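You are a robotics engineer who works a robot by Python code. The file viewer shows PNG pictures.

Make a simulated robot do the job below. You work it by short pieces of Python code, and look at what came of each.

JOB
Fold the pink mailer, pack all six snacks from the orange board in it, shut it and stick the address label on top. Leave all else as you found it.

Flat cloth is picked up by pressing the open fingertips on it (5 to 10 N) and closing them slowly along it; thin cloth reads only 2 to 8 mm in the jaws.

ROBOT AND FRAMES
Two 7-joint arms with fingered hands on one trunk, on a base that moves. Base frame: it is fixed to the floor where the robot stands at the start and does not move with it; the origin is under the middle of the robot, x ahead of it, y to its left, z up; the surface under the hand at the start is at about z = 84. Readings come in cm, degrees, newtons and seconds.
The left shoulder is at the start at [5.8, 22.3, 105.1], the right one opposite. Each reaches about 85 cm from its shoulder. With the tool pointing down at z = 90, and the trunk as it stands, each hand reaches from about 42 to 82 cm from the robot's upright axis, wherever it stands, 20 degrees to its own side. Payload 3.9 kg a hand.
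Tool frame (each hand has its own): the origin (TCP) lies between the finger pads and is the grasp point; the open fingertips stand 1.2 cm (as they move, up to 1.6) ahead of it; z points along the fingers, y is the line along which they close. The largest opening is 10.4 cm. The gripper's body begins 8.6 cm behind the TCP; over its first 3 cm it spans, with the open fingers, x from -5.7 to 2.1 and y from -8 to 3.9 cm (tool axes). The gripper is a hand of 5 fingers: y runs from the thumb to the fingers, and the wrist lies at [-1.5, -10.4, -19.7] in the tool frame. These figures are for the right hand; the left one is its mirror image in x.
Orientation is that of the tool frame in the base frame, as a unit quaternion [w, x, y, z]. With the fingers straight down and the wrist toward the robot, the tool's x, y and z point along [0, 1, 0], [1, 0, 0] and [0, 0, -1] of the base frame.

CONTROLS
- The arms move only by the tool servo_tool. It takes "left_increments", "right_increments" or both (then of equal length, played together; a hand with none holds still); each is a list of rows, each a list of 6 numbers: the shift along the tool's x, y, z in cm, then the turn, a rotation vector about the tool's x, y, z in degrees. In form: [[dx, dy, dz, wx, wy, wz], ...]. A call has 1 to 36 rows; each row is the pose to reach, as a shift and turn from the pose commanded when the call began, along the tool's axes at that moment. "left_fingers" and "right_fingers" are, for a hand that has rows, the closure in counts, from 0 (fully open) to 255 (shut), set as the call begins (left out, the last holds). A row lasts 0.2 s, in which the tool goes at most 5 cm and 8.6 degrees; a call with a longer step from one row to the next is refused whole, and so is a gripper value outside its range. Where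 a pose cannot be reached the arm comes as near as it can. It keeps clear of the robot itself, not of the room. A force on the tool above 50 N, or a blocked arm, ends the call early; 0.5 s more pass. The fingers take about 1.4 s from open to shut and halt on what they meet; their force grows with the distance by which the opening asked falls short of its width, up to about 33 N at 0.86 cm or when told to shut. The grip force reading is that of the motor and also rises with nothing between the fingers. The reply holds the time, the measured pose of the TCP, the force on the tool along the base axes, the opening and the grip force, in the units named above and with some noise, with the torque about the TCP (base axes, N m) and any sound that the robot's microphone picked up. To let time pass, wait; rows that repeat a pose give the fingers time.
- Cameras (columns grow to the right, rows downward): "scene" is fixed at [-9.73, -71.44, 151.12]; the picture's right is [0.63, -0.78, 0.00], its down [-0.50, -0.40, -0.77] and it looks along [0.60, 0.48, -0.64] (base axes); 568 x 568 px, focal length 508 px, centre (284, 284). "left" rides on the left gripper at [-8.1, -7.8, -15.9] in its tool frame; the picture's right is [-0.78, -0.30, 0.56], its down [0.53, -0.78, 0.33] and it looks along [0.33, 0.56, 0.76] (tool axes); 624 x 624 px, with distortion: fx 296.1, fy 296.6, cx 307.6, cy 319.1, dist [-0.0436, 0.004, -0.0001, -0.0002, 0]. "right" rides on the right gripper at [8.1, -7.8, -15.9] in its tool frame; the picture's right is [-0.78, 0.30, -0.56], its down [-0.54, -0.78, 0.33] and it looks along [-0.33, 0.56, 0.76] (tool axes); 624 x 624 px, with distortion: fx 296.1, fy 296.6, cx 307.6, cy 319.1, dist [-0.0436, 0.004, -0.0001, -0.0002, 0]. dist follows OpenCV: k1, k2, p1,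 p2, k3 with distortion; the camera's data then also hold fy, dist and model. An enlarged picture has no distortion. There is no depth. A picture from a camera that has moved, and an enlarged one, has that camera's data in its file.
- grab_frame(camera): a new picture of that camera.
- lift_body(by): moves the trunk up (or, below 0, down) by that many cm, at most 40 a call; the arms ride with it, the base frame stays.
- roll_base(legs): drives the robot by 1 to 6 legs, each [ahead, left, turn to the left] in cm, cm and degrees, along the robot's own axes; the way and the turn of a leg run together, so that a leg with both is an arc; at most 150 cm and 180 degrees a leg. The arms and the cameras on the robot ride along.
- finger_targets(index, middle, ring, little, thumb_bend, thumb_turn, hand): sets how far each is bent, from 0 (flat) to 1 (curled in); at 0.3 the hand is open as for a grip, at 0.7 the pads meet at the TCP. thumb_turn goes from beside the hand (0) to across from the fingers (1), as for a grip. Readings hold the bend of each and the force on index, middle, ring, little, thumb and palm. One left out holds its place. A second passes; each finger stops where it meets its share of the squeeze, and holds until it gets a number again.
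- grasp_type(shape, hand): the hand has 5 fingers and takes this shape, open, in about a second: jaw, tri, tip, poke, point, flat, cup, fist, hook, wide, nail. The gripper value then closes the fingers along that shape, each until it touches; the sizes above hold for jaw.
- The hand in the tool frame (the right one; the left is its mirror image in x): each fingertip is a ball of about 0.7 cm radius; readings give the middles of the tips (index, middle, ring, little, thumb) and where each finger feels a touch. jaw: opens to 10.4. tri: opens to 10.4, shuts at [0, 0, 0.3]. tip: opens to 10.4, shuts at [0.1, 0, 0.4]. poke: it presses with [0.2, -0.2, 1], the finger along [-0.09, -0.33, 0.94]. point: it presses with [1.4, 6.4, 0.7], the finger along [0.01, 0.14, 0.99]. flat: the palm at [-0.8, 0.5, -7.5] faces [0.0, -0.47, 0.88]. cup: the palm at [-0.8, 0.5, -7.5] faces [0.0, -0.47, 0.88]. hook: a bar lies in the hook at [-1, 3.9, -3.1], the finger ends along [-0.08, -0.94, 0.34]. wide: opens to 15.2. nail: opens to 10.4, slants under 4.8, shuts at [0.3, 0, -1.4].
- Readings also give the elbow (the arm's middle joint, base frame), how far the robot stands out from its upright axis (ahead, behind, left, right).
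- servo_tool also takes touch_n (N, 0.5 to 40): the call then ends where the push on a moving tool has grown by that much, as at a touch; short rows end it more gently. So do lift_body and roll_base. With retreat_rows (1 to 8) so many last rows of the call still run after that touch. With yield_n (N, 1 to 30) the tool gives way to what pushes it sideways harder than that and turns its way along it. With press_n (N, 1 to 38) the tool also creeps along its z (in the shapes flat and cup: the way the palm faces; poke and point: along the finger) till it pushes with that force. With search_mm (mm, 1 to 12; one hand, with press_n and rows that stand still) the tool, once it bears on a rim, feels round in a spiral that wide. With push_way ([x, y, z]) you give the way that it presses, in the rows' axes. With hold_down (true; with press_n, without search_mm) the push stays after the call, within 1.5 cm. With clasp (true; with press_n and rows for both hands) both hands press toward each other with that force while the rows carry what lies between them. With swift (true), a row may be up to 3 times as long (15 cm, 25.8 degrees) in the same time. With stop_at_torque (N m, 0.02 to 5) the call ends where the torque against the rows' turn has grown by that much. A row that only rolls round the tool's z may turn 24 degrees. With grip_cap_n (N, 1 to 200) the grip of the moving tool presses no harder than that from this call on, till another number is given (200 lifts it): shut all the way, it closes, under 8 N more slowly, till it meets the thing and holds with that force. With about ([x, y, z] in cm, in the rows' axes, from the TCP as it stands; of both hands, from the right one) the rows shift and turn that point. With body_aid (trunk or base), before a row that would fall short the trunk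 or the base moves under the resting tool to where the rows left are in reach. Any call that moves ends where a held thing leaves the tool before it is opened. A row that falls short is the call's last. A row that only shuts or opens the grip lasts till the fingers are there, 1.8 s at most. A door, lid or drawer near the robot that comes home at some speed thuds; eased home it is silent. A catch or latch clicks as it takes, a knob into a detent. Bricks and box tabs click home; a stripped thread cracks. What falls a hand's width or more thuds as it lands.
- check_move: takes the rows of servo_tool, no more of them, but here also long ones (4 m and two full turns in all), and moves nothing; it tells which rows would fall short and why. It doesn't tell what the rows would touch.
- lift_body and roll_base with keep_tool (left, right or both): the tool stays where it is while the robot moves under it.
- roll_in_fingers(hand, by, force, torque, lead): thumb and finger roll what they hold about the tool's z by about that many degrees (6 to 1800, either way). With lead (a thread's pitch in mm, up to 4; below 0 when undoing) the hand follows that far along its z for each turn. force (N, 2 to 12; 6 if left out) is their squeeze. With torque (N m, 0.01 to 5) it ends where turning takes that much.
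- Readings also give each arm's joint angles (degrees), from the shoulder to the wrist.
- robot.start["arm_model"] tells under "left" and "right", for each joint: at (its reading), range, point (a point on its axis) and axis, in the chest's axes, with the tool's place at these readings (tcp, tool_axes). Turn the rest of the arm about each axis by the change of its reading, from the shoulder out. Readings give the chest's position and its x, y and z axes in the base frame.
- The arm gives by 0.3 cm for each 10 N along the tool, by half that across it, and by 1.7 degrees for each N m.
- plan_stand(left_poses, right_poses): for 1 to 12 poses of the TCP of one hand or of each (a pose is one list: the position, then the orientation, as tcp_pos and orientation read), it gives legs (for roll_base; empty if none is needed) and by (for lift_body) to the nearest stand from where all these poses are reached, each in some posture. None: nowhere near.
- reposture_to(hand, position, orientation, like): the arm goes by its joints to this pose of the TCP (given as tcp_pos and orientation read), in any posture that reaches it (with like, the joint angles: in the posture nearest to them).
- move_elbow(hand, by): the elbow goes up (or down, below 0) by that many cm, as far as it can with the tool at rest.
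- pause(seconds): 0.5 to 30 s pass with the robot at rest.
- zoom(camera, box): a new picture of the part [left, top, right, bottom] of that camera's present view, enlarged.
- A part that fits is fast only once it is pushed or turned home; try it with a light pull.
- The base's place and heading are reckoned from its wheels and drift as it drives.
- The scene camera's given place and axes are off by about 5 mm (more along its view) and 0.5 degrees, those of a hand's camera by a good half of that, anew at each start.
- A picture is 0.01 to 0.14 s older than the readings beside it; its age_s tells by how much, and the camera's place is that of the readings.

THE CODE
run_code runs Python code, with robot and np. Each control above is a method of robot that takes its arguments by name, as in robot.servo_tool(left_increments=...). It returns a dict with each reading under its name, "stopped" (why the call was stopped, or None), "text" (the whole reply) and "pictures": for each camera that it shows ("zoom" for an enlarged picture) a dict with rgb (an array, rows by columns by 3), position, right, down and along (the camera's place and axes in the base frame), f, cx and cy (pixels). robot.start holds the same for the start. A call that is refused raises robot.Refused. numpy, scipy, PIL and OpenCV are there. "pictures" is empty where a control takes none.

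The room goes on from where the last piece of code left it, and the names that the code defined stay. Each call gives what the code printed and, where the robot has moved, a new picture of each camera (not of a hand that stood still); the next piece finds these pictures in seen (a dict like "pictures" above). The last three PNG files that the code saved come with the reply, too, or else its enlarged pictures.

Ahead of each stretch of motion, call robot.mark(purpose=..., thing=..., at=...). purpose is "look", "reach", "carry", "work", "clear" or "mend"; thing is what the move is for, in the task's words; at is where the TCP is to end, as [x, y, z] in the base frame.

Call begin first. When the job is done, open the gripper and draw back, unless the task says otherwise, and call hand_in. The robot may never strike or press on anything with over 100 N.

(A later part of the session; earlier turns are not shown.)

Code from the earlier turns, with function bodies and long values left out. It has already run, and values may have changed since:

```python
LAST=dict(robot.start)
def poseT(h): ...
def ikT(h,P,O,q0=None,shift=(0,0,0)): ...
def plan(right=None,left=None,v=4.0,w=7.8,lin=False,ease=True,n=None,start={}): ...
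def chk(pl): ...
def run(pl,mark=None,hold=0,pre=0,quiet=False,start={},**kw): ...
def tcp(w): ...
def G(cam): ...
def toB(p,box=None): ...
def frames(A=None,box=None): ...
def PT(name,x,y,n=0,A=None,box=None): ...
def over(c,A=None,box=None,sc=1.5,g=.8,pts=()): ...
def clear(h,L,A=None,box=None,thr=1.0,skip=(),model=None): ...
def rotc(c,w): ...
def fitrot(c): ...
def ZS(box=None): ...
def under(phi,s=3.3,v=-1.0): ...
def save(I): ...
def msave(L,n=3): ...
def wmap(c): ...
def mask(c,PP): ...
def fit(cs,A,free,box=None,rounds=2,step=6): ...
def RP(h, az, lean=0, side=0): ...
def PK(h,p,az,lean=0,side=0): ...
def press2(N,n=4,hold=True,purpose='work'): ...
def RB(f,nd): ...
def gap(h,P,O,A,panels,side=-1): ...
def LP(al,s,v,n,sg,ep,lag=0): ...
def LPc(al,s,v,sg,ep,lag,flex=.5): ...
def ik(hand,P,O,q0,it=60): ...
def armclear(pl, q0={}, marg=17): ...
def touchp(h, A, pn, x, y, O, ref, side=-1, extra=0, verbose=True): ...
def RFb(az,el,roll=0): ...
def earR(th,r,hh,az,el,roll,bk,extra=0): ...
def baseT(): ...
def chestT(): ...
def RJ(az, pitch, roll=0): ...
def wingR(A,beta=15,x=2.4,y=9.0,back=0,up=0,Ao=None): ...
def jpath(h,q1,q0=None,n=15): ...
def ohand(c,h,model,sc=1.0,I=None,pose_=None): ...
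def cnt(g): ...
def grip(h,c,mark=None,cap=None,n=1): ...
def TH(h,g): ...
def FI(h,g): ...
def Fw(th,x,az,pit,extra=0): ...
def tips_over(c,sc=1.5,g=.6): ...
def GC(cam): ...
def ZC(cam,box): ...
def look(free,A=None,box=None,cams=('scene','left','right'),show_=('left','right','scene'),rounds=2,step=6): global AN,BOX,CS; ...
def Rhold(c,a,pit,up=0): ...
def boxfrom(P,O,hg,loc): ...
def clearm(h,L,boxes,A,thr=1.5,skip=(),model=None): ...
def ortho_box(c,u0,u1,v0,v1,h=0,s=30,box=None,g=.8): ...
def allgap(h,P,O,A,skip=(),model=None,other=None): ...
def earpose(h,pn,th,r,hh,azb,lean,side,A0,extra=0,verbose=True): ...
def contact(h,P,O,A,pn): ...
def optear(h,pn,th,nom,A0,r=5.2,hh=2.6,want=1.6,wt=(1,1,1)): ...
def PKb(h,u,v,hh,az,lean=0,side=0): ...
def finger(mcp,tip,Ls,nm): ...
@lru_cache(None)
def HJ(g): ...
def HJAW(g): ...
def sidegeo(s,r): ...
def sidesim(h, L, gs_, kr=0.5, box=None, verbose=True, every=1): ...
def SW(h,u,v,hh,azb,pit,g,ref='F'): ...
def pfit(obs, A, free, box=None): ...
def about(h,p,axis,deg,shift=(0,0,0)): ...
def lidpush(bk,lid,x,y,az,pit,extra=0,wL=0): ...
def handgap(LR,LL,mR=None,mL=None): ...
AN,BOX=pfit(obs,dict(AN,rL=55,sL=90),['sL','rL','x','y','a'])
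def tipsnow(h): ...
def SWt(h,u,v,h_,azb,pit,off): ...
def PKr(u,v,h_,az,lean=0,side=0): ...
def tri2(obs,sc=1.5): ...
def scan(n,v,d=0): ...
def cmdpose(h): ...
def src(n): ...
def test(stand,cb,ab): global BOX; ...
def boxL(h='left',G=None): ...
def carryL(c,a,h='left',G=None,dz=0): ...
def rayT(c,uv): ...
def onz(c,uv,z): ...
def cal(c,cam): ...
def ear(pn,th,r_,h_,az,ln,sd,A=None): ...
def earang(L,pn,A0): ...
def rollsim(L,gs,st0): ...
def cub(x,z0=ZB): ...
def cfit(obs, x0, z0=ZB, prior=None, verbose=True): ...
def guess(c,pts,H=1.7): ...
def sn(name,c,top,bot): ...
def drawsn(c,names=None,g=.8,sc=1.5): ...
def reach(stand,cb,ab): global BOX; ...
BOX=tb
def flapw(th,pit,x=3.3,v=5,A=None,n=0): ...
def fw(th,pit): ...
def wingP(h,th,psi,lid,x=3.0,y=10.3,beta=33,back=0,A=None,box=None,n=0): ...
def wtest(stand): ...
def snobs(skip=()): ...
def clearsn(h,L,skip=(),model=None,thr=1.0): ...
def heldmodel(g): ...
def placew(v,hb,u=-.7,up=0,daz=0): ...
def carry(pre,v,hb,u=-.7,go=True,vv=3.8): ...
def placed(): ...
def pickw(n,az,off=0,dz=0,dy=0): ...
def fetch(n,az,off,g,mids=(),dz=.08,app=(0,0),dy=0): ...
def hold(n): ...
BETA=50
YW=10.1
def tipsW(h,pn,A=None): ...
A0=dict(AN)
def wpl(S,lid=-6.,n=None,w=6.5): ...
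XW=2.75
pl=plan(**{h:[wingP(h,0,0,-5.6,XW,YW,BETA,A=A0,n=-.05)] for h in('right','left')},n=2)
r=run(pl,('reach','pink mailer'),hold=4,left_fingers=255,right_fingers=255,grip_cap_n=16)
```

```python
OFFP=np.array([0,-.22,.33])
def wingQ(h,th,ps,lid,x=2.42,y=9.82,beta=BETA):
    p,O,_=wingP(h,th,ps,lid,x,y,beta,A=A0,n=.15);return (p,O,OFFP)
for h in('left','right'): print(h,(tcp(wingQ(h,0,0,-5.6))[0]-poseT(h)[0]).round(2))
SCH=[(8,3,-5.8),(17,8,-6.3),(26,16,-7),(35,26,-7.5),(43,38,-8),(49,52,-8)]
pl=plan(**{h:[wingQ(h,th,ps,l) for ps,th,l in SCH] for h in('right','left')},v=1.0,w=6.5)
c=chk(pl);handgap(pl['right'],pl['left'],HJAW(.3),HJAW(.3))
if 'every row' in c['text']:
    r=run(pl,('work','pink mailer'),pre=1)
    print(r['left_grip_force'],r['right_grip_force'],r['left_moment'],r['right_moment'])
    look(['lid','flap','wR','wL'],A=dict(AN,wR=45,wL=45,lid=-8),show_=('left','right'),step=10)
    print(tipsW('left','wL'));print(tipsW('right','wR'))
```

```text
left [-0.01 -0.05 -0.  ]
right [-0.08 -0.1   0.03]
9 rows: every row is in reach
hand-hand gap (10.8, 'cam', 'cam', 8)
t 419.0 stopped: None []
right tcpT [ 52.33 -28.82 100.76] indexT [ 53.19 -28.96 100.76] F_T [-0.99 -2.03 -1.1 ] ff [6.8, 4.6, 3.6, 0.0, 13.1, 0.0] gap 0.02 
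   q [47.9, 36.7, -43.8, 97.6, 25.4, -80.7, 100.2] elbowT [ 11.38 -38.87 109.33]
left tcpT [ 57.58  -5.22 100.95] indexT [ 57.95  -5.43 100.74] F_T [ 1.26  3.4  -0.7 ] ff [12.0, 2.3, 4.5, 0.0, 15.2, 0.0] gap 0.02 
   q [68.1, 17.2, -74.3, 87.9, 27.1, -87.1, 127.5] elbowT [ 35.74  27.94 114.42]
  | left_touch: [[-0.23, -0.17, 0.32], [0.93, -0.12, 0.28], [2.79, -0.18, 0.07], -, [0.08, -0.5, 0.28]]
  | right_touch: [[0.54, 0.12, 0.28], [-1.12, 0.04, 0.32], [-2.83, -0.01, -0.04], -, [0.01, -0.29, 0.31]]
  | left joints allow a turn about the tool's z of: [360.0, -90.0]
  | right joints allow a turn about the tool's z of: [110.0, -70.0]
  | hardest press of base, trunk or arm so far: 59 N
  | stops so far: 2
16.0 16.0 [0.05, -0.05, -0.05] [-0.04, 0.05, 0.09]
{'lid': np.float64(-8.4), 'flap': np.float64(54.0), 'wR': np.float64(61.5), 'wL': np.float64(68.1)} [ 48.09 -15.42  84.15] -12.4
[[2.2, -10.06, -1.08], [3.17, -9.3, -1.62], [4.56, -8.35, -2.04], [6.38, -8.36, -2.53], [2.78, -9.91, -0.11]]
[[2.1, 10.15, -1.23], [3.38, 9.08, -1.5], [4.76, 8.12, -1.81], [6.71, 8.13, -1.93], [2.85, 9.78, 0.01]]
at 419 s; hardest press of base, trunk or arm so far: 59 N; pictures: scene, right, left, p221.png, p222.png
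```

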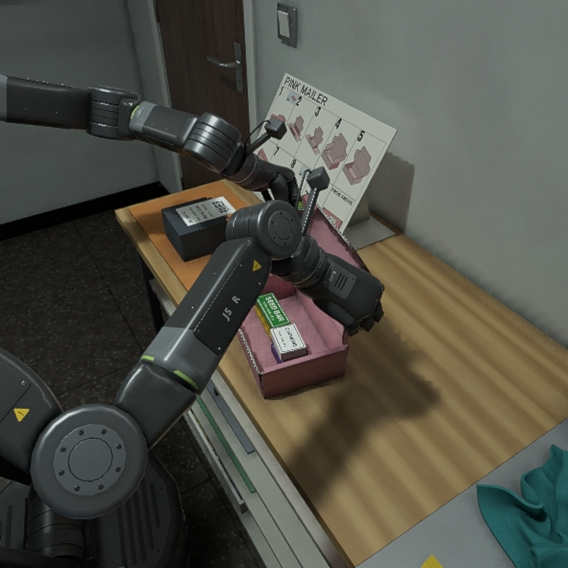

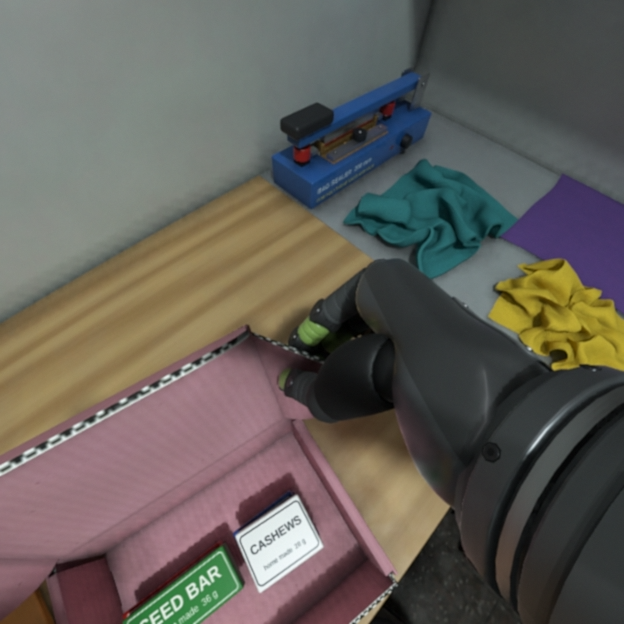

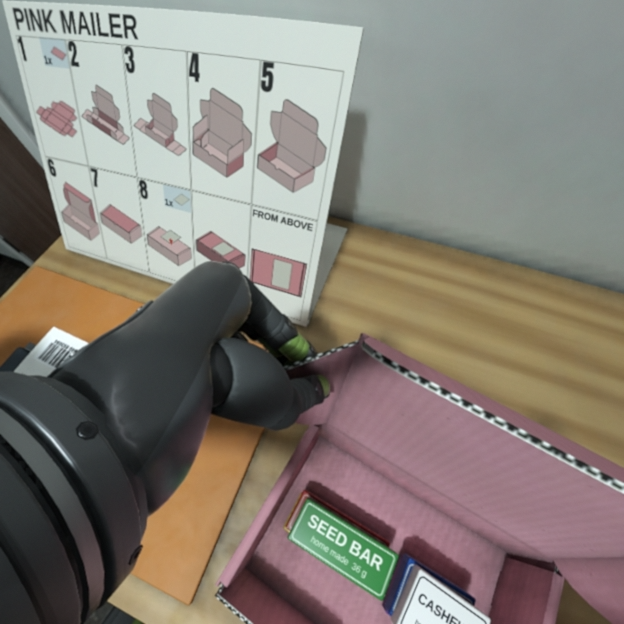

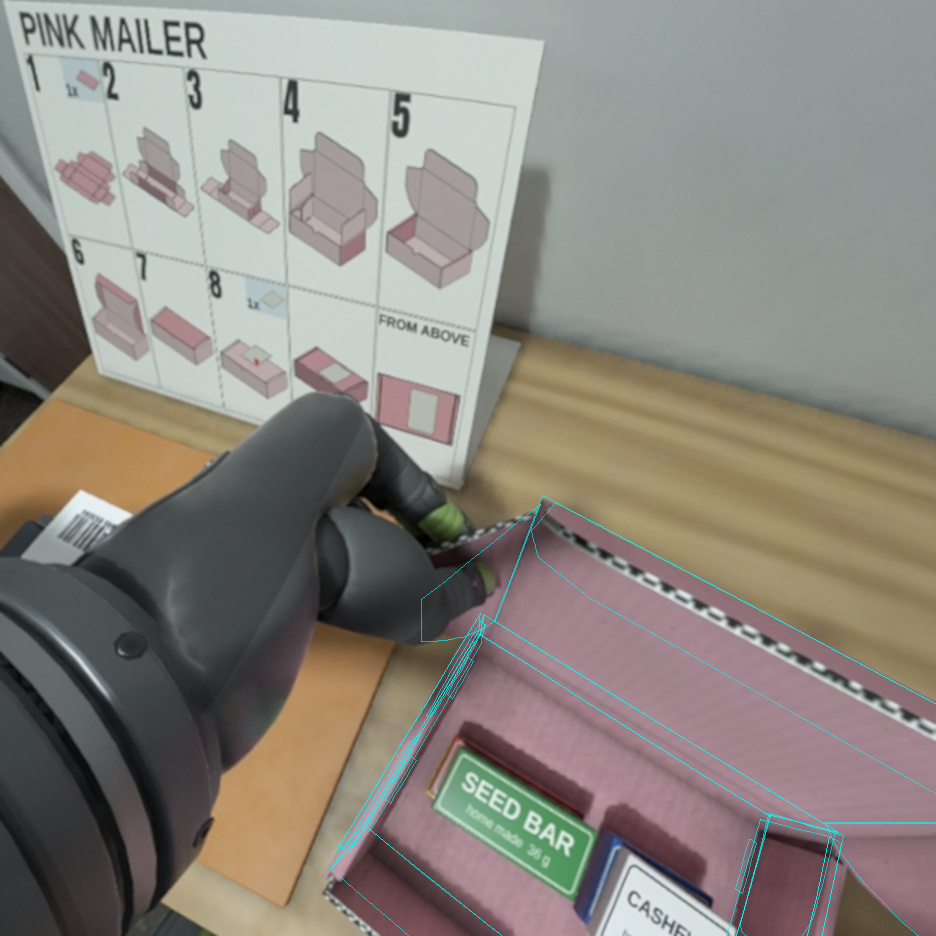

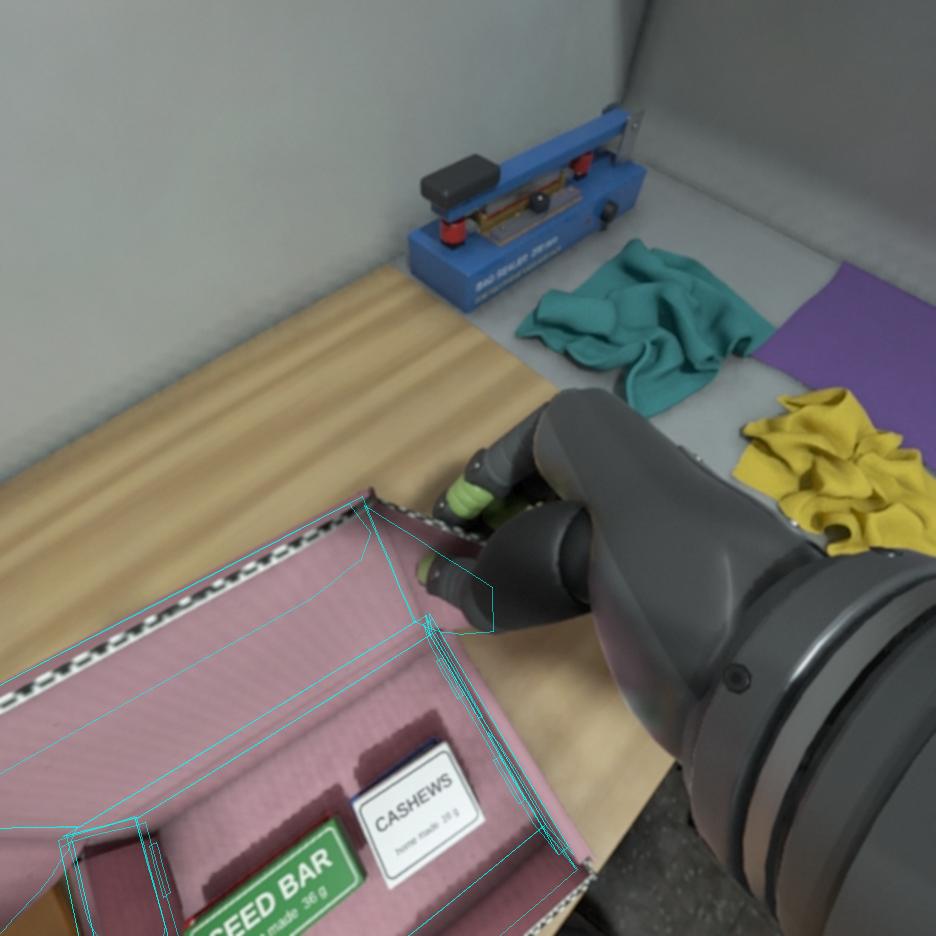

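```python
SCH=[(53,62,-8),(57,74,-8),(60,88,-8)]
st={h:cmdpose(h) for h in('left','right')}
pl=plan(**{h:[wingQ(h,th,ps,l,x=2.5) for ps,th,l in SCH] for h in('right','left')},v=.45,w=5,start=st)
c=chk(pl);g=handgap(pl['right'],pl['left'],HJAW(.3),HJAW(.3));armclear(pl)
if 'every row' in c['text'] and g>2.5:
    r=run(pl,('work','pink mailer'),start=st,grip_cap_n=10,left_fingers=255,right_fingers=255)
    print(r['left_grip_force'],r['right_grip_force'],r['left_moment'],r['right_moment'])
    CS={k:GC(k) for k in('scene','left','right')}
    A=dict(AN,lid=-8.5,flap=45,wL=78,wR=78)
    for k in('left','right'):save(over(CS[k],A,BOX,1.5))
    print(tipsW('left','wL',A));print(tipsW('right','wR',A))
```

```text
6 rows: every row is in reach
hand-hand gap (4.6, 'cam', 'cam', 5)
right arm gap (18.2, 'cabinet', 0, np.float64(0.0)) elbow z [108, 108, 108, 108, 108, 108] q [ 49.  31. -46.  98.  16. -92. 111.] err 0.0
left arm gap (15.3, 'disp', 1, np.float64(0.0)) elbow z [114, 114, 114, 114, 114, 114] q [ 69.  10. -75.  83.  24. -97. 136.] err 0.0
t 420.7 stopped: None []
right tcpT [ 52.12 -27.29 100.93] indexT [ 52.95 -27.95 100.8 ] F_T [-1.78 -8.65 -0.9 ] ff [10.2, 3.7, 0.1, 0.1, 6.1, 0.0] gap 0.13 
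   q [48.8, 31.2, -45.9, 98.5, 16.2, -92.1, 110.5] elbowT [ 13.58 -36.69 108.43]
left tcpT [ 56.85  -6.24 100.85] indexT [ 57.82  -6.31 100.72] F_T [ 1.76  7.8  -0.4 ] ff [12.2, 1.6, 1.4, 0.0, 7.2, 0.1] gap 0.02 
   q [68.4, 10.0, -74.7, 83.0, 23.5, -97.7, 135.8] elbowT [ 35.82  24.23 114.76]
  | left_touch: [[-0.7, 0.21, 0.5], [0.96, -0.13, 0.4], [2.57, -0.39, 0.02], -, [0.14, -0.38, 0.21]]
  | right_touch: [[0.54, 0.55, 0.45], [-1.02, 0.11, 0.4], -, -, [-0.17, -0.11, 0.09]]
  | left joints allow a turn about the tool's z of: [360.0, -90.0]
  | right joints allow a turn about the tool's z of: [80.0, -90.0]
  | hardest press of base, trunk or arm so far: 59 N
  | stops so far: 2
9.8 9.8 [0.02, -0.08, 0.07] [-0.08, 0.0, -0.11]
[[1.74, -10.05, -0.58], [3.06, -9.0, -0.92], [4.62, -8.24, -1.08], [6.44, -8.16, -1.64], [2.84, -9.88, 0.5]]
[[1.92, 10.11, -0.76], [3.21, 9.15, -0.78], [4.69, 8.39, -1.0], [6.48, 8.19, -1.53], [2.78, 9.93, 0.52]]
at 421 s; hardest press of base, trunk or arm so far: 59 N; pictures: scene, right, left, p223.png, p224.png
```

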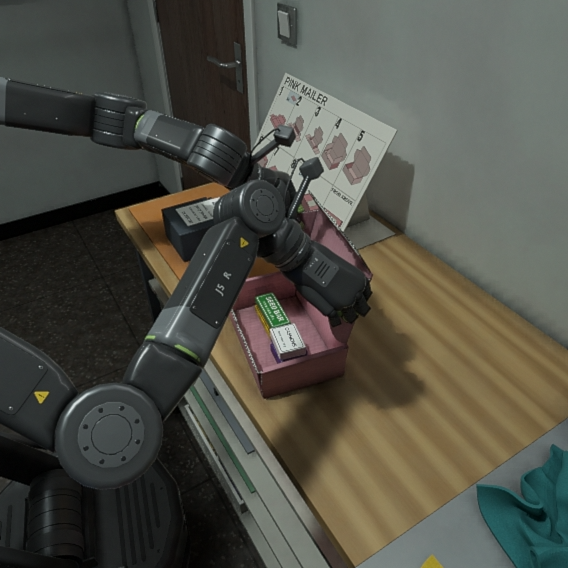

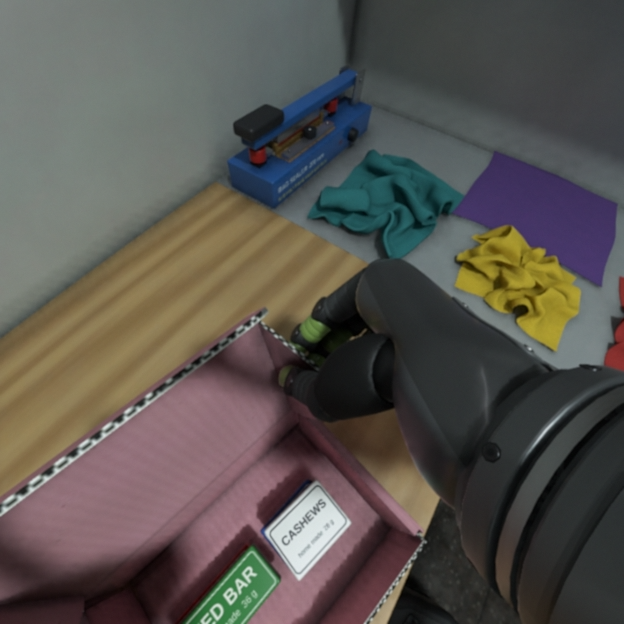

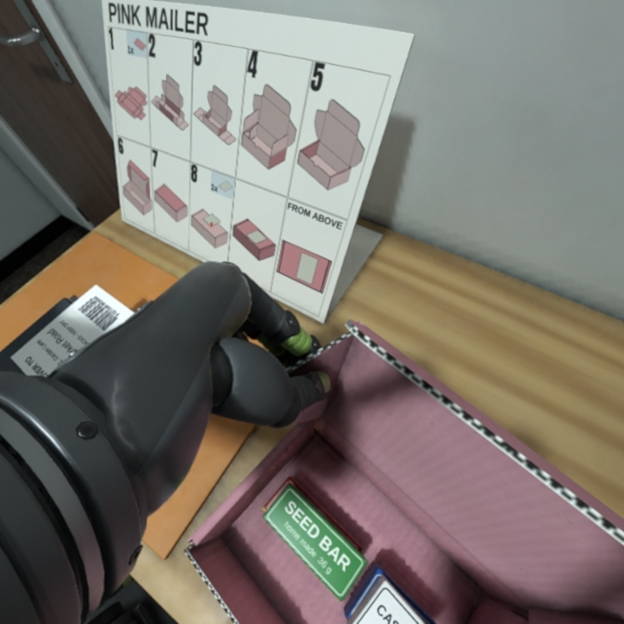

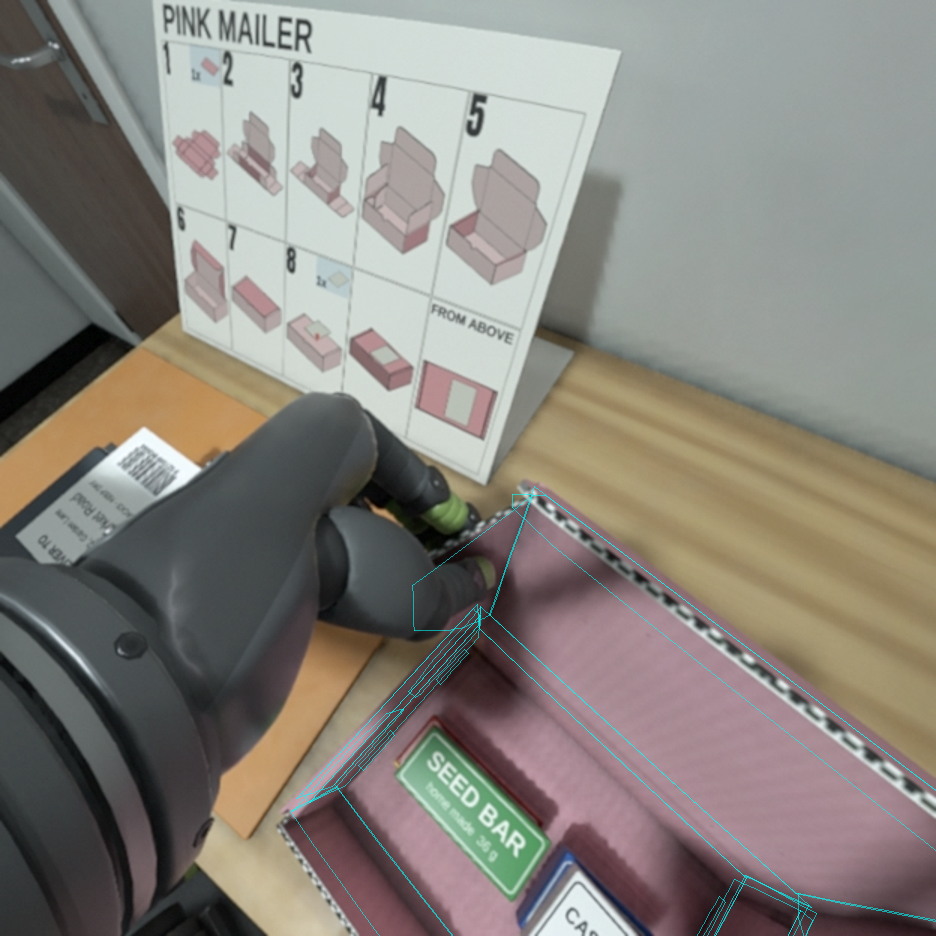

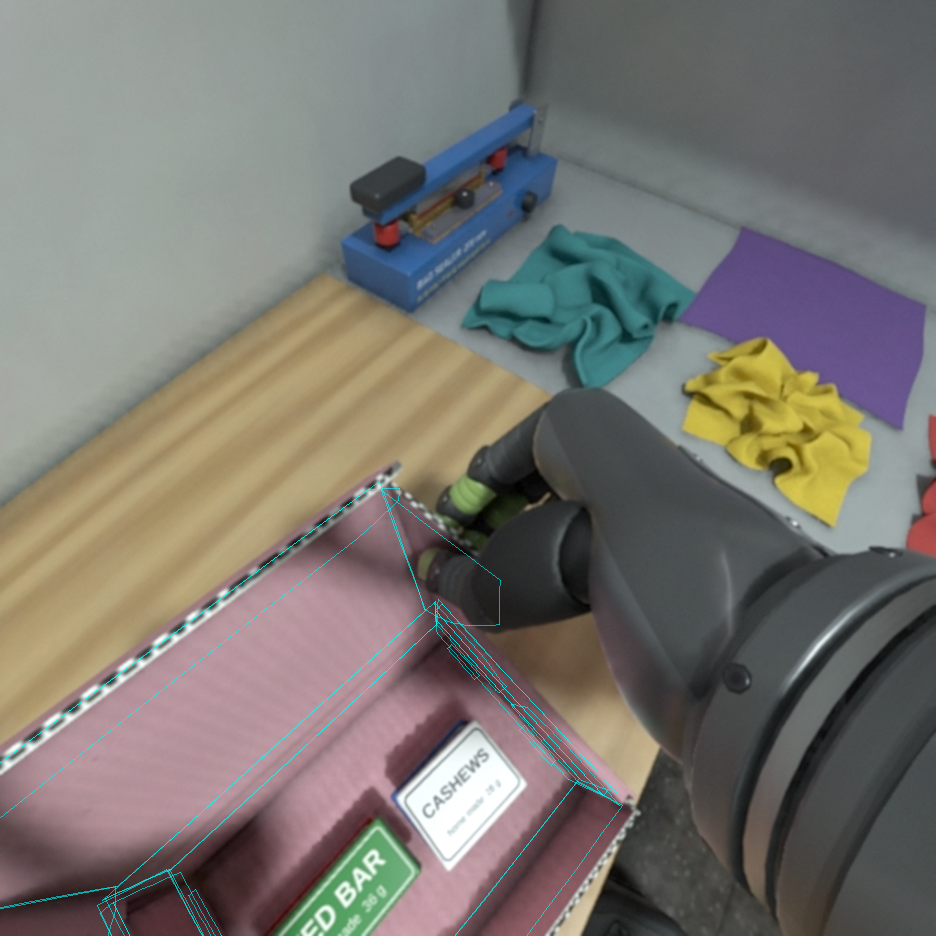

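```python
G=4.2
def THo(h,g=None): 
    g=G if g is None else g;return np.array([0.05 if h=='right' else -.05,-(g/2+.8),.32])
def IXo(h,g=None):
    g=G if g is None else g;return np.array([.6 if h=='right' else -.6,g/2+.66,.3])
def Ow(h,ps,beta,rho): return wingP(h,0,ps,rho,beta=beta,A=dict(A0,Bk=90))[1]
def lidpt(h,v,n,y,lid): return PT('lid',y,v*(1 if h=='left' else -1),n,dict(A0,lid=lid))
def lidco(p,lid,A=None):
    o,ex,ey,nn=frames(dict(A or A0,lid=lid))['lid'];d=p-o;return np.array([d@ey,d@nn,d@ex])
def strad(h,th,lid,ps,beta,rho,x=3.8,y=10.5,g=None):
    pn='wR' if h=='right' else 'wL';sg=1 if h=='right' else -1
    return (PT(pn,x,sg*y,-.88,dict(A0,lid=lid,**{pn:th})),Ow(h,ps,beta,rho),THo(h,g))
print(lidco(lidpt('left',10,2,5,-8),-8), toB(lidpt('left',10,2,5,-8)))
for ps,beta,rho0,rho1 in[(-25,55,0,40),(-25,65,0,40),(-35,65,-3,35),(-25,55,-8,52)]:
    print('---',ps,beta,rho0,rho1);q={h:None for h in('left','right')}
    for th,lid,rho in[(45,-8,rho0),(95,-8,rho0),(95,25,(rho0+rho1)/2),(95,62,rho1)]:
        W={h:strad(h,th,lid,ps,beta,rho) for h in('left','right')};A=dict(A0,wL=th,wR=th,lid=lid,flap=48);s=''
        for h in W:
            P,O=tcp(W[h]);q[h],e,el,wr=ikT(h,P,O,q[h])
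            m=[x for x in HJAW(G) if x[0] not in('ttip','itip')];g=allgap(h,P,O,A,model=m)
            s+=f'\n   {h[0]} q{q[h].round(0)} e{e:.1f} el{el.round(0)} wr{wr.round(0)} {g[0]:.1f} {g[1]} idx{lidco(P+O@IXo(h),lid).round(1)}'
        print(th,lid,s)
```

```text
[10.  2.  5.] [ 6.19 10.   11.66]
--- -25 55 0 40
45 -8 
   l q[ 74.  23. -75.  57. 103. -48.   8.] e0.0 el[ 37.  31. 118.] wr[ 60.  11. 117.] 0.2 td/wL idx[10.6 -2.7 11.7]
   r q[ 66.  31. -45.  44.  97. -71. -16.] e0.0 el[ 18. -37. 116.] wr[ 48. -44. 117.] 0.2 td/wR idx[-10.6  -2.7  11.7]
95 -8 
   l q[ 74.  23. -78.  63.  99. -45.  16.] e0.0 el[ 37.  31. 118.] wr[ 57.   9. 117.] 0.7 td/wL idx[ 7.8 -1.  11.7]
   r q[ 62.  33. -46.  56.  95. -68.  -8.] e0.0 el[ 16. -38. 114.] wr[ 46. -41. 117.] 0.7 td/wR idx[-7.8 -1.  11.7]
95 25 
   l q[ 69.  36. -84.  93.  57. -25.  47.] e0.0 el[ 35.  38. 116.] wr[ 47.  11. 113.] 0.7 td/wL idx[ 7.8 -1.1 10.6]
   r q[ 41.  48. -40.  88.  93. -45. -11.] e0.0 el[  6. -43. 110.] wr[ 36. -39. 113.] 0.7 td/wR idx[-7.8 -1.1 10.6]
95 62 
   l q[ 40.  36. -66. 101.   8. -20.  57.] e0.0 el[ 27.  40. 105.] wr[ 39.  13. 103.] 0.2 mtip/lid idx[ 7.8 -0.9  9.1]
   r q[ 18.  49. -30.  96. 104. -25. -43.] e0.0 el[ -2. -41. 105.] wr[ 28. -37. 103.] 0.2 mtip/lid idx[-7.8 -0.9  9.1]
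--- -25 65 0 40
45 -8 
   l q[ 77.  23. -79.  62.  91. -48.  17.] e0.0 el[ 37.  31. 120.] wr[ 58.   9. 119.] 0.0 td/wL idx[10.5 -2.7 11.6]
   r q[ 65.  34. -49.  55.  89. -67. -10.] e0.0 el[ 17. -39. 116.] wr[ 47. -41. 119.] 0.0 td/wR idx[-10.5  -2.7  11.6]
95 -8 
   l q[ 78.  22. -81.  67.  87. -46.  25.] e0.0 el[ 37.  31. 120.] wr[ 56.   6. 119.] 0.6 td/wL idx[ 7.8 -0.9 11.6]
   r q[ 63.  36. -51.  64.  87. -65.  -3.] e0.0 el[ 16. -39. 115.] wr[ 46. -38. 119.] 0.6 td/wR idx[-7.8 -0.9 11.6]
95 25 
   l q[ 71.  34. -85.  97.  40. -35.  59.] e0.0 el[ 35.  37. 117.] wr[ 44.   9. 114.] 0.5 td/wL idx[ 7.8 -1.1 10.5]
   r q[ 45.  51. -47.  95.  78. -40.   2.] e0.0 el[  5. -44. 112.] wr[ 35. -36. 114.] 0.5 td/wR idx[-7.8 -1.1 10.5]
95 62 
   l q[ 45.  35. -74. 105. -10. -33.  71.] e0.0 el[ 29.  40. 107.] wr[ 36.  10. 104.] 0.3 mtip/lid idx[ 7.8 -0.8  9. ]
   r q[ 24.  56. -45. 103.  61. -10.  -1.] e0.0 el[ -2. -44. 109.] wr[ 27. -34. 104.] 0.3 mtip/lid idx[-7.8 -0.8  9. ]
--- -35 65 -3 35
45 -8 
   l q[ 77.  16. -74.  48. 101. -57.  -3.] e0.0 el[ 38.  27. 119.] wr[ 61.   8. 119.] 0.2 td/wL idx[ 9.7 -2.2 11.3]
   r q[ 71.  27. -49.  38.  93. -76. -26.] e0.0 el[ 20. -36. 118.] wr[ 50. -42. 119.] 0.2 td/wR idx[-9.7 -2.2 11.3]
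95 -8 
   l q[ 77.  17. -76.  55.  98. -55.   4.] e0.0 el[ 38.  28. 119.] wr[ 59.   6. 119.] 0.5 mtip/lid idx[ 6.9 -0.4 11.3]
   r q[ 67.  30. -50.  51.  92. -74. -17.] e0.0 el[ 19. -37. 116.] wr[ 49. -39. 119.] 0.5 mtip/lid idx[-6.9 -0.4 11.3]
95 25 
   l q[ 73.  32. -85.  90.  66. -34.  32.] e0.0 el[ 36.  36. 118.] wr[ 47.   8. 115.] 0.4 mtip/lid idx[ 6.9 -0.5 10.2]
   r q[ 48.  47. -46.  88.  87. -52. -12.] e0.0 el[  8. -43. 112.] wr[ 38. -37. 115.] 0.4 mtip/lid idx[-6.9 -0.5 10.2]
95 62 
   l q[ 52.  35. -77. 102.  16. -30.  51.] e0.0 el[ 31.  39. 109.] wr[ 39.  10. 106.] -0.2 mtip/lid idx[ 6.9 -0.2  8.9]
   r q[ 28.  53. -43. 100.  81. -25. -24.] e0.0 el[  0. -44. 109.] wr[ 29. -35. 106.] -0.2 mtip/lid idx[-6.9 -0.2  8.9]
--- -25 55 -8 52
45 -8 
   l q[ 73.  17. -69.  46. 102. -58.   7.] e0.0 el[ 37.  28. 118.] wr[ 62.  10. 117.] 0.3 td/wL idx[10.6 -2.9 11. ]
   r q[ 71.  24. -44.  29.  94. -78. -18.] e0.0 el[ 21. -35. 118.] wr[ 50. -45. 117.] 0.3 td/wR idx[-10.6  -2.9  11. ]
95 -8 
   l q[ 73.  18. -71.  54.  99. -55.  14.] e0.0 el[ 37.  29. 117.] wr[ 59.   8. 117.] 0.7 td/wL idx[ 7.8 -1.1 11. ]
   r q[ 65.  29. -45.  46.  93. -76.  -7.] e0.0 el[ 19. -36. 115.] wr[ 49. -41. 117.] 0.7 td/wR idx[-7.8 -1.1 11. ]
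95 25 
   l q[ 64.  36. -77.  94.  54. -28.  44.] e0.0 el[ 34.  39. 114.] wr[ 46.  11. 113.] 0.7 td/wL idx[ 7.8 -1.1 10.7]
   r q[ 38.  47. -36.  89.  91. -46. -12.] e0.0 el[  5. -42. 109.] wr[ 35. -39. 113.] 0.7 td/wR idx[-7.8 -1.1 10.7]
95 62 
   l q[ 27.  32. -54. 102.  -5. -13.  50.] e0.0 el[ 23.  40. 101.] wr[ 37.  13. 101.] 0.7 mtip/lid idx[ 7.8 -1.1 10.1]
   r q[  8.  40. -17.  97. 111. -27. -67.] e0.0 el[ -4. -38. 101.] wr[ 26. -37. 101.] 0.7 mtip/lid idx[-7.8 -1.1 10.1]
at 421 s; hardest press of base, trunk or arm so far: 59 N; pictures: none, as the robot has not moved
```

```python
st={h:cmdpose(h) for h in('left','right')}
for h in st: print(lidco(st[h][0]+st[h][1]@THo(h),-8).round(1))
def sw(h): return [(lidpt(h,v,n,y,-8),Ow(h,ps,be,rho),THo(h)) for v,n,y,ps,be,rho in[(11.4,5.5,10.9,40,50,-8),(15.4,5.0,11.3,15,51,-5),(16.0,2.2,10.9,-8,53,-2),(14.7,1.0,10.6,-22,54,0)]]
pl=plan(right=sw('right'),left=sw('left'),v=2.2,w=7.9,start=st);c=chk(pl)
for w in(25,35,45):
    A=dict(A0,lid=-7,wL=w,wR=w,flap=48)
    for h in pl: clear(h,pl[h][1:],A,BOX,1.0,model=HJAW(G))
handgap(pl['right'],pl['left'],HJAW(G),HJAW(G));armclear(pl)
print([lidco(P+O@THo('left'),-8).round(1).tolist() for P,O in pl['left']])
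print([lidco(P+O@IXo('left'),-8).round(1).tolist() for P,O in pl['left']])
```

```text
[7.6 3.7 9.9]
[-7.7  3.8  9.9]
12 rows: every row is in reach
right clear<1: {'mtip/wR': (-0.5, 0), 'itip/wR': (-0.0, 0), 'rtip/wR': (0.2, 0), 'ttip/wR': (0.2, 7), 'td/wR': (0.3, 10), 'idip/wR': (0.7, 0), 'tip2/wR': (0.7, 10), 'mdip/wR': (0.9, 0)}
left clear<1: {'mtip/wL': (-0.4, 0), 'itip/wL': (0.1, 0), 'rtip/wL': (0.1, 0), 'ttip/wL': (0.2, 7), 'td/wL': (0.3, 10), 'tip2/wL': (0.7, 10), 'idip/wL': (0.8, 0), 'mdip/wL': (1.0, 0)}
right clear<1: {'mtip/wR': (0.4, 0), 'rtip/wR': (0.6, 0), 'itip/wR': (0.7, 0), 'ttip/wR': (0.7, 6)}
left clear<1: {'ttip/wL': (0.4, 6), 'mtip/wL': (0.5, 0), 'rtip/wL': (0.6, 0), 'itip/wL': (0.8, 0)}
right clear<1: {'ttip/wR': (0.4, 3)}
left clear<1: {'ttip/wL': (0.7, 3)}
hand-hand gap (7.3, 'cam', 'cam', 0)
right arm gap (15.8, 'cabinet', 3, np.float64(0.0)) elbow z [108, 109, 109, 110, 111, 112, 112, 112, 113, 114, 114, 115] q [ 66.  29. -40.  39.  93. -72. -17.] err 0.0
left arm gap (7.0, 'sign2', 11, np.float64(1.0)) elbow z [114, 114, 114, 114, 115, 116, 116, 117, 117, 116, 116, 116] q [ 71.  23. -68.  55.  98. -50.   9.] err 0.0
[[8.5, 4.3, 10.2], [10.0, 5.0, 10.6], [11.3, 5.5, 10.9], [12.8, 5.7, 11.0], [14.3, 5.5, 11.1], [15.3, 5.1, 11.3], [15.5, 4.4, 11.3], [15.8, 3.3, 11.2], [16.0, 2.4, 10.9], [15.7, 1.7, 10.8], [15.1, 1.2, 10.7], [14.7, 1.0, 10.6]]
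[[13.0, 0.8, 10.6], [13.9, 1.0, 11.1], [14.7, 0.9, 11.4], [15.5, 0.7, 11.6], [16.4, 0.3, 11.8], [16.6, -0.3, 12.1], [16.0, -1.2, 12.2], [15.5, -2.3, 12.2], [14.9, -3.1, 12.0], [14.0, -3.6, 11.9], [12.8, -3.9, 11.8], [12.2, -4.0, 11.8]]
at 421 s; hardest press of base, trunk or arm so far: 59 N; pictures: scene
```

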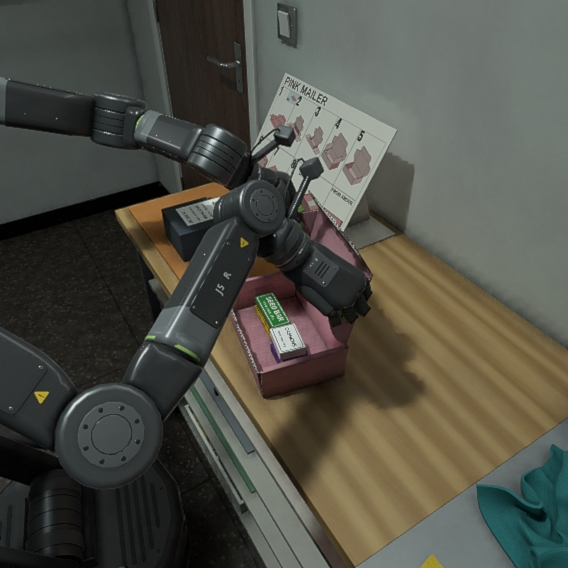

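```python
def sw(h): return [(lidpt(h,v,n,y,-7.3),Ow(h,ps,be,rho),THo(h)) for v,n,y,ps,be,rho in[(11.8,6.0,11.2,40,50,-8),(15.8,5.4,11.9,16,51,-4),(16.6,2.3,11.6,-7,53,-1),(14.9,1.0,10.6,-21,54,1)]]
pl=plan(right=sw('right'),left=sw('left'),v=2.2,w=7.9,start=st);c=chk(pl)
for w in(28,36,45):
    A=dict(A0,lid=-6.5,wL=w,wR=w,flap=48)
    clear('left',pl['left'][1:],A,BOX,.8,model=HJAW(G))
if 'every row' in c['text']:
    r=run(pl,('reach','pink mailer'),start=st,left_fingers=cnt(G),right_fingers=cnt(G),grip_cap_n=25)
    look(['lid','flap','wR','wL'],A=dict(AN,wR=35,wL=35,lid=-7,flap=47),show_=('left','right','scene'),step=8)
    print(r['left_fingertips'],r['right_fingertips'])
```

```text
12 rows: every row is in reach
left clear<0.8: {'mtip/wL': (-0.4, 0), 'itip/wL': (0.1, 0), 'rtip/wL': (0.5, 0), 'td/wL': (0.6, 10), 'ttip/wL': (0.7, 9)}
left clear<0.8: {'mtip/wL': (0.4, 0), 'itip/wL': (0.7, 0)}
left clear<0.8: {}
t 423.7 stopped: None []
right tcpT [ 55.64 -31.38 101.33] indexT [ 58.29 -30.29 101.4 ] F_T [-0.48  0.15  0.2 ] ff [0.0, 0.0, 0.0, 0.0, 0.1, 0.1] gap 4.31 
   q [63.9, 29.2, -36.8, 41.1, 91.2, -71.8, -16.8] elbowT [ 18.19 -36.71 114.83]
left tcpT [ 61.62  -4.09 101.45] indexT [ 63.44  -6.25 101.51] F_T [-1.33  0.18  0.5 ] ff [0.1, 0.1, 0.1, 0.1, 0.1, 0.0] gap 4.16 
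   q [69.8, 23.6, -66.8, 57.3, 96.7, -48.9, 9.0] elbowT [ 36.03  31.82 116.23]
  | left joints allow a turn about the tool's z of: [30.0, -90.0]
  | right joints allow a turn about the tool's z of: [90.0, -10.0]
  | hardest press of base, trunk or arm so far: 59 N
  | stops so far: 2
Traceback (most recent call last):
  File "code242", line 8, in <module>
    look(['lid','flap','wR','wL'],A=dict(AN,wR=35,wL=35,lid=-7,flap=47),show_=('left','right','scene'),step=8)
    ~~~~^^^^^^^^^^^^^^^^^^^^^^^^^^^^^^^^^^^^^^^^^^^^^^^^^^^^^^^^^^^^^^^^^^^^^^^^^^^^^^^^^^^^^^^^^^^^^^^^^^^^^^
  File "code89", line 10, in look
    CS={k:GC(k) for k in('scene','left','right')}
          ~~^^^
  File "code89", line 6, in GC
    def GC(cam): return cal(G(cam),cam)
                            ~^^^^^
TypeError: 'float' object is not callable
at 424 s; hardest press of base, trunk or arm so far: 59 N; pictures: scene, right, left
```

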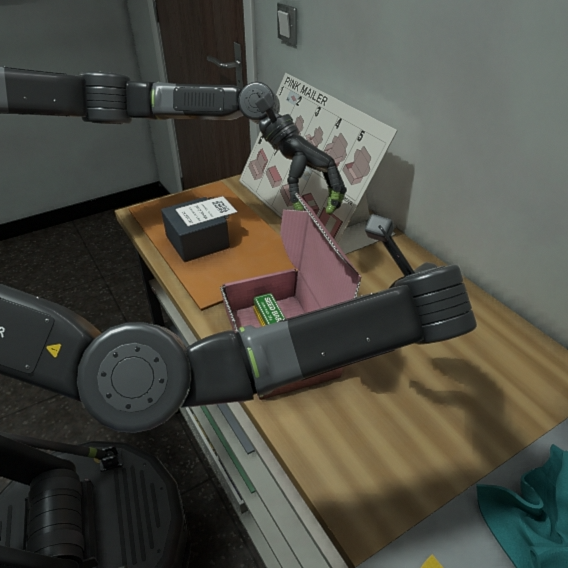

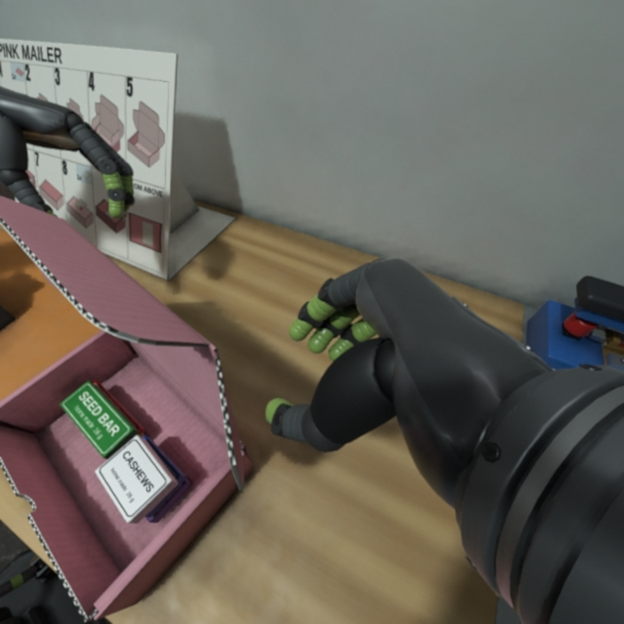

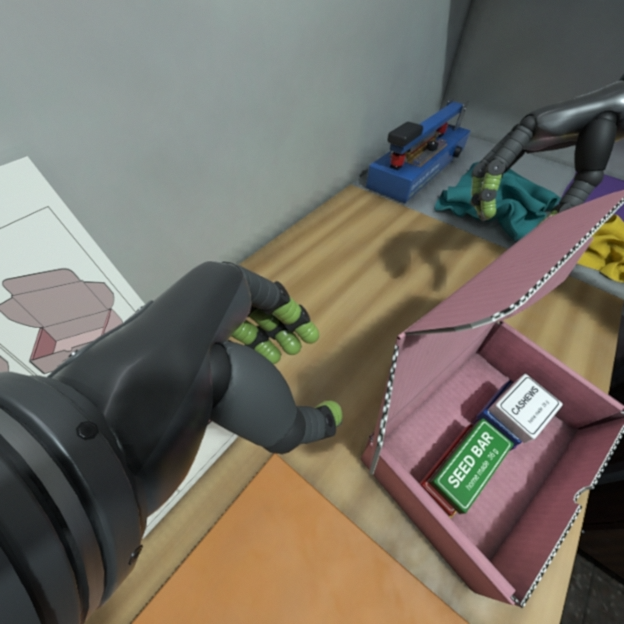

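```python
GS=4.2
def G(cam):
    r=robot.grab_frame(camera=cam);return r['pictures'][cam]
def THo(h,g=None): 
    g=GS if g is None else g;return np.array([0.05 if h=='right' else -.05,-(g/2+.8),.32])
def IXo(h,g=None):
    g=GS if g is None else g;return np.array([.6 if h=='right' else -.6,g/2+.66,.3])
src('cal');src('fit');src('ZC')
print(r['left_fingertips'],r['right_fingertips'])
```

```text
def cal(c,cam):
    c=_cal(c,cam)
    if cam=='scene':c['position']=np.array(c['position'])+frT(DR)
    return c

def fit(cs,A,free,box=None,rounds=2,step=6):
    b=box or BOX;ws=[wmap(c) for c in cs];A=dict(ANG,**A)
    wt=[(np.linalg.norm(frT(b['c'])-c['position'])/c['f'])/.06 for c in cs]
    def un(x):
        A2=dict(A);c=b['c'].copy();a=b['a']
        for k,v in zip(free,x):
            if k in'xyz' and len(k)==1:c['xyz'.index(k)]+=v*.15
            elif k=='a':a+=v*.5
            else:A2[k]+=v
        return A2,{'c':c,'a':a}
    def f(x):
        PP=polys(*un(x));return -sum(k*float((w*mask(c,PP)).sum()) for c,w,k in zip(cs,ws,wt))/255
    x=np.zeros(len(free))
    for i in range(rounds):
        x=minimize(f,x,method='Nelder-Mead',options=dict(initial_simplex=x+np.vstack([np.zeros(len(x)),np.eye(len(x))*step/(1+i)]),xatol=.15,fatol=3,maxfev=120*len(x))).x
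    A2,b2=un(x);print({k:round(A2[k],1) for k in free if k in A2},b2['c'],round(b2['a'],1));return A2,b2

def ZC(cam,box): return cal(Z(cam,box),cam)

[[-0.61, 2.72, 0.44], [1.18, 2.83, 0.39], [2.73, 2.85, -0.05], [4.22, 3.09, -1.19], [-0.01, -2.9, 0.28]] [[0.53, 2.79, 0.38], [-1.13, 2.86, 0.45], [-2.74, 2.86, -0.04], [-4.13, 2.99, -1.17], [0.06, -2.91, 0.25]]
at 424 s; hardest press of base, trunk or arm so far: 59 N; pictures: none, as the robot has not moved
```

```python
b0={'c':BOX['c']+np.array([-1,0,0]),'a':BOX['a']}
look(['x','y','a','lid','flap','wR','wL'],A=dict(AN,wR=40,wL=40,lid=-5,flap=47),box=b0,show_=('left','right','scene'),step=6,rounds=3)
```

```text
{'lid': np.float64(-6.2), 'flap': np.float64(44.3), 'wR': np.float64(38.2), 'wL': np.float64(31.8)} [ 46.94 -15.67  84.15] -12.9
at 424 s; hardest press of base, trunk or arm so far: 59 N; pictures: p225.png, p226.png, p227.png
```

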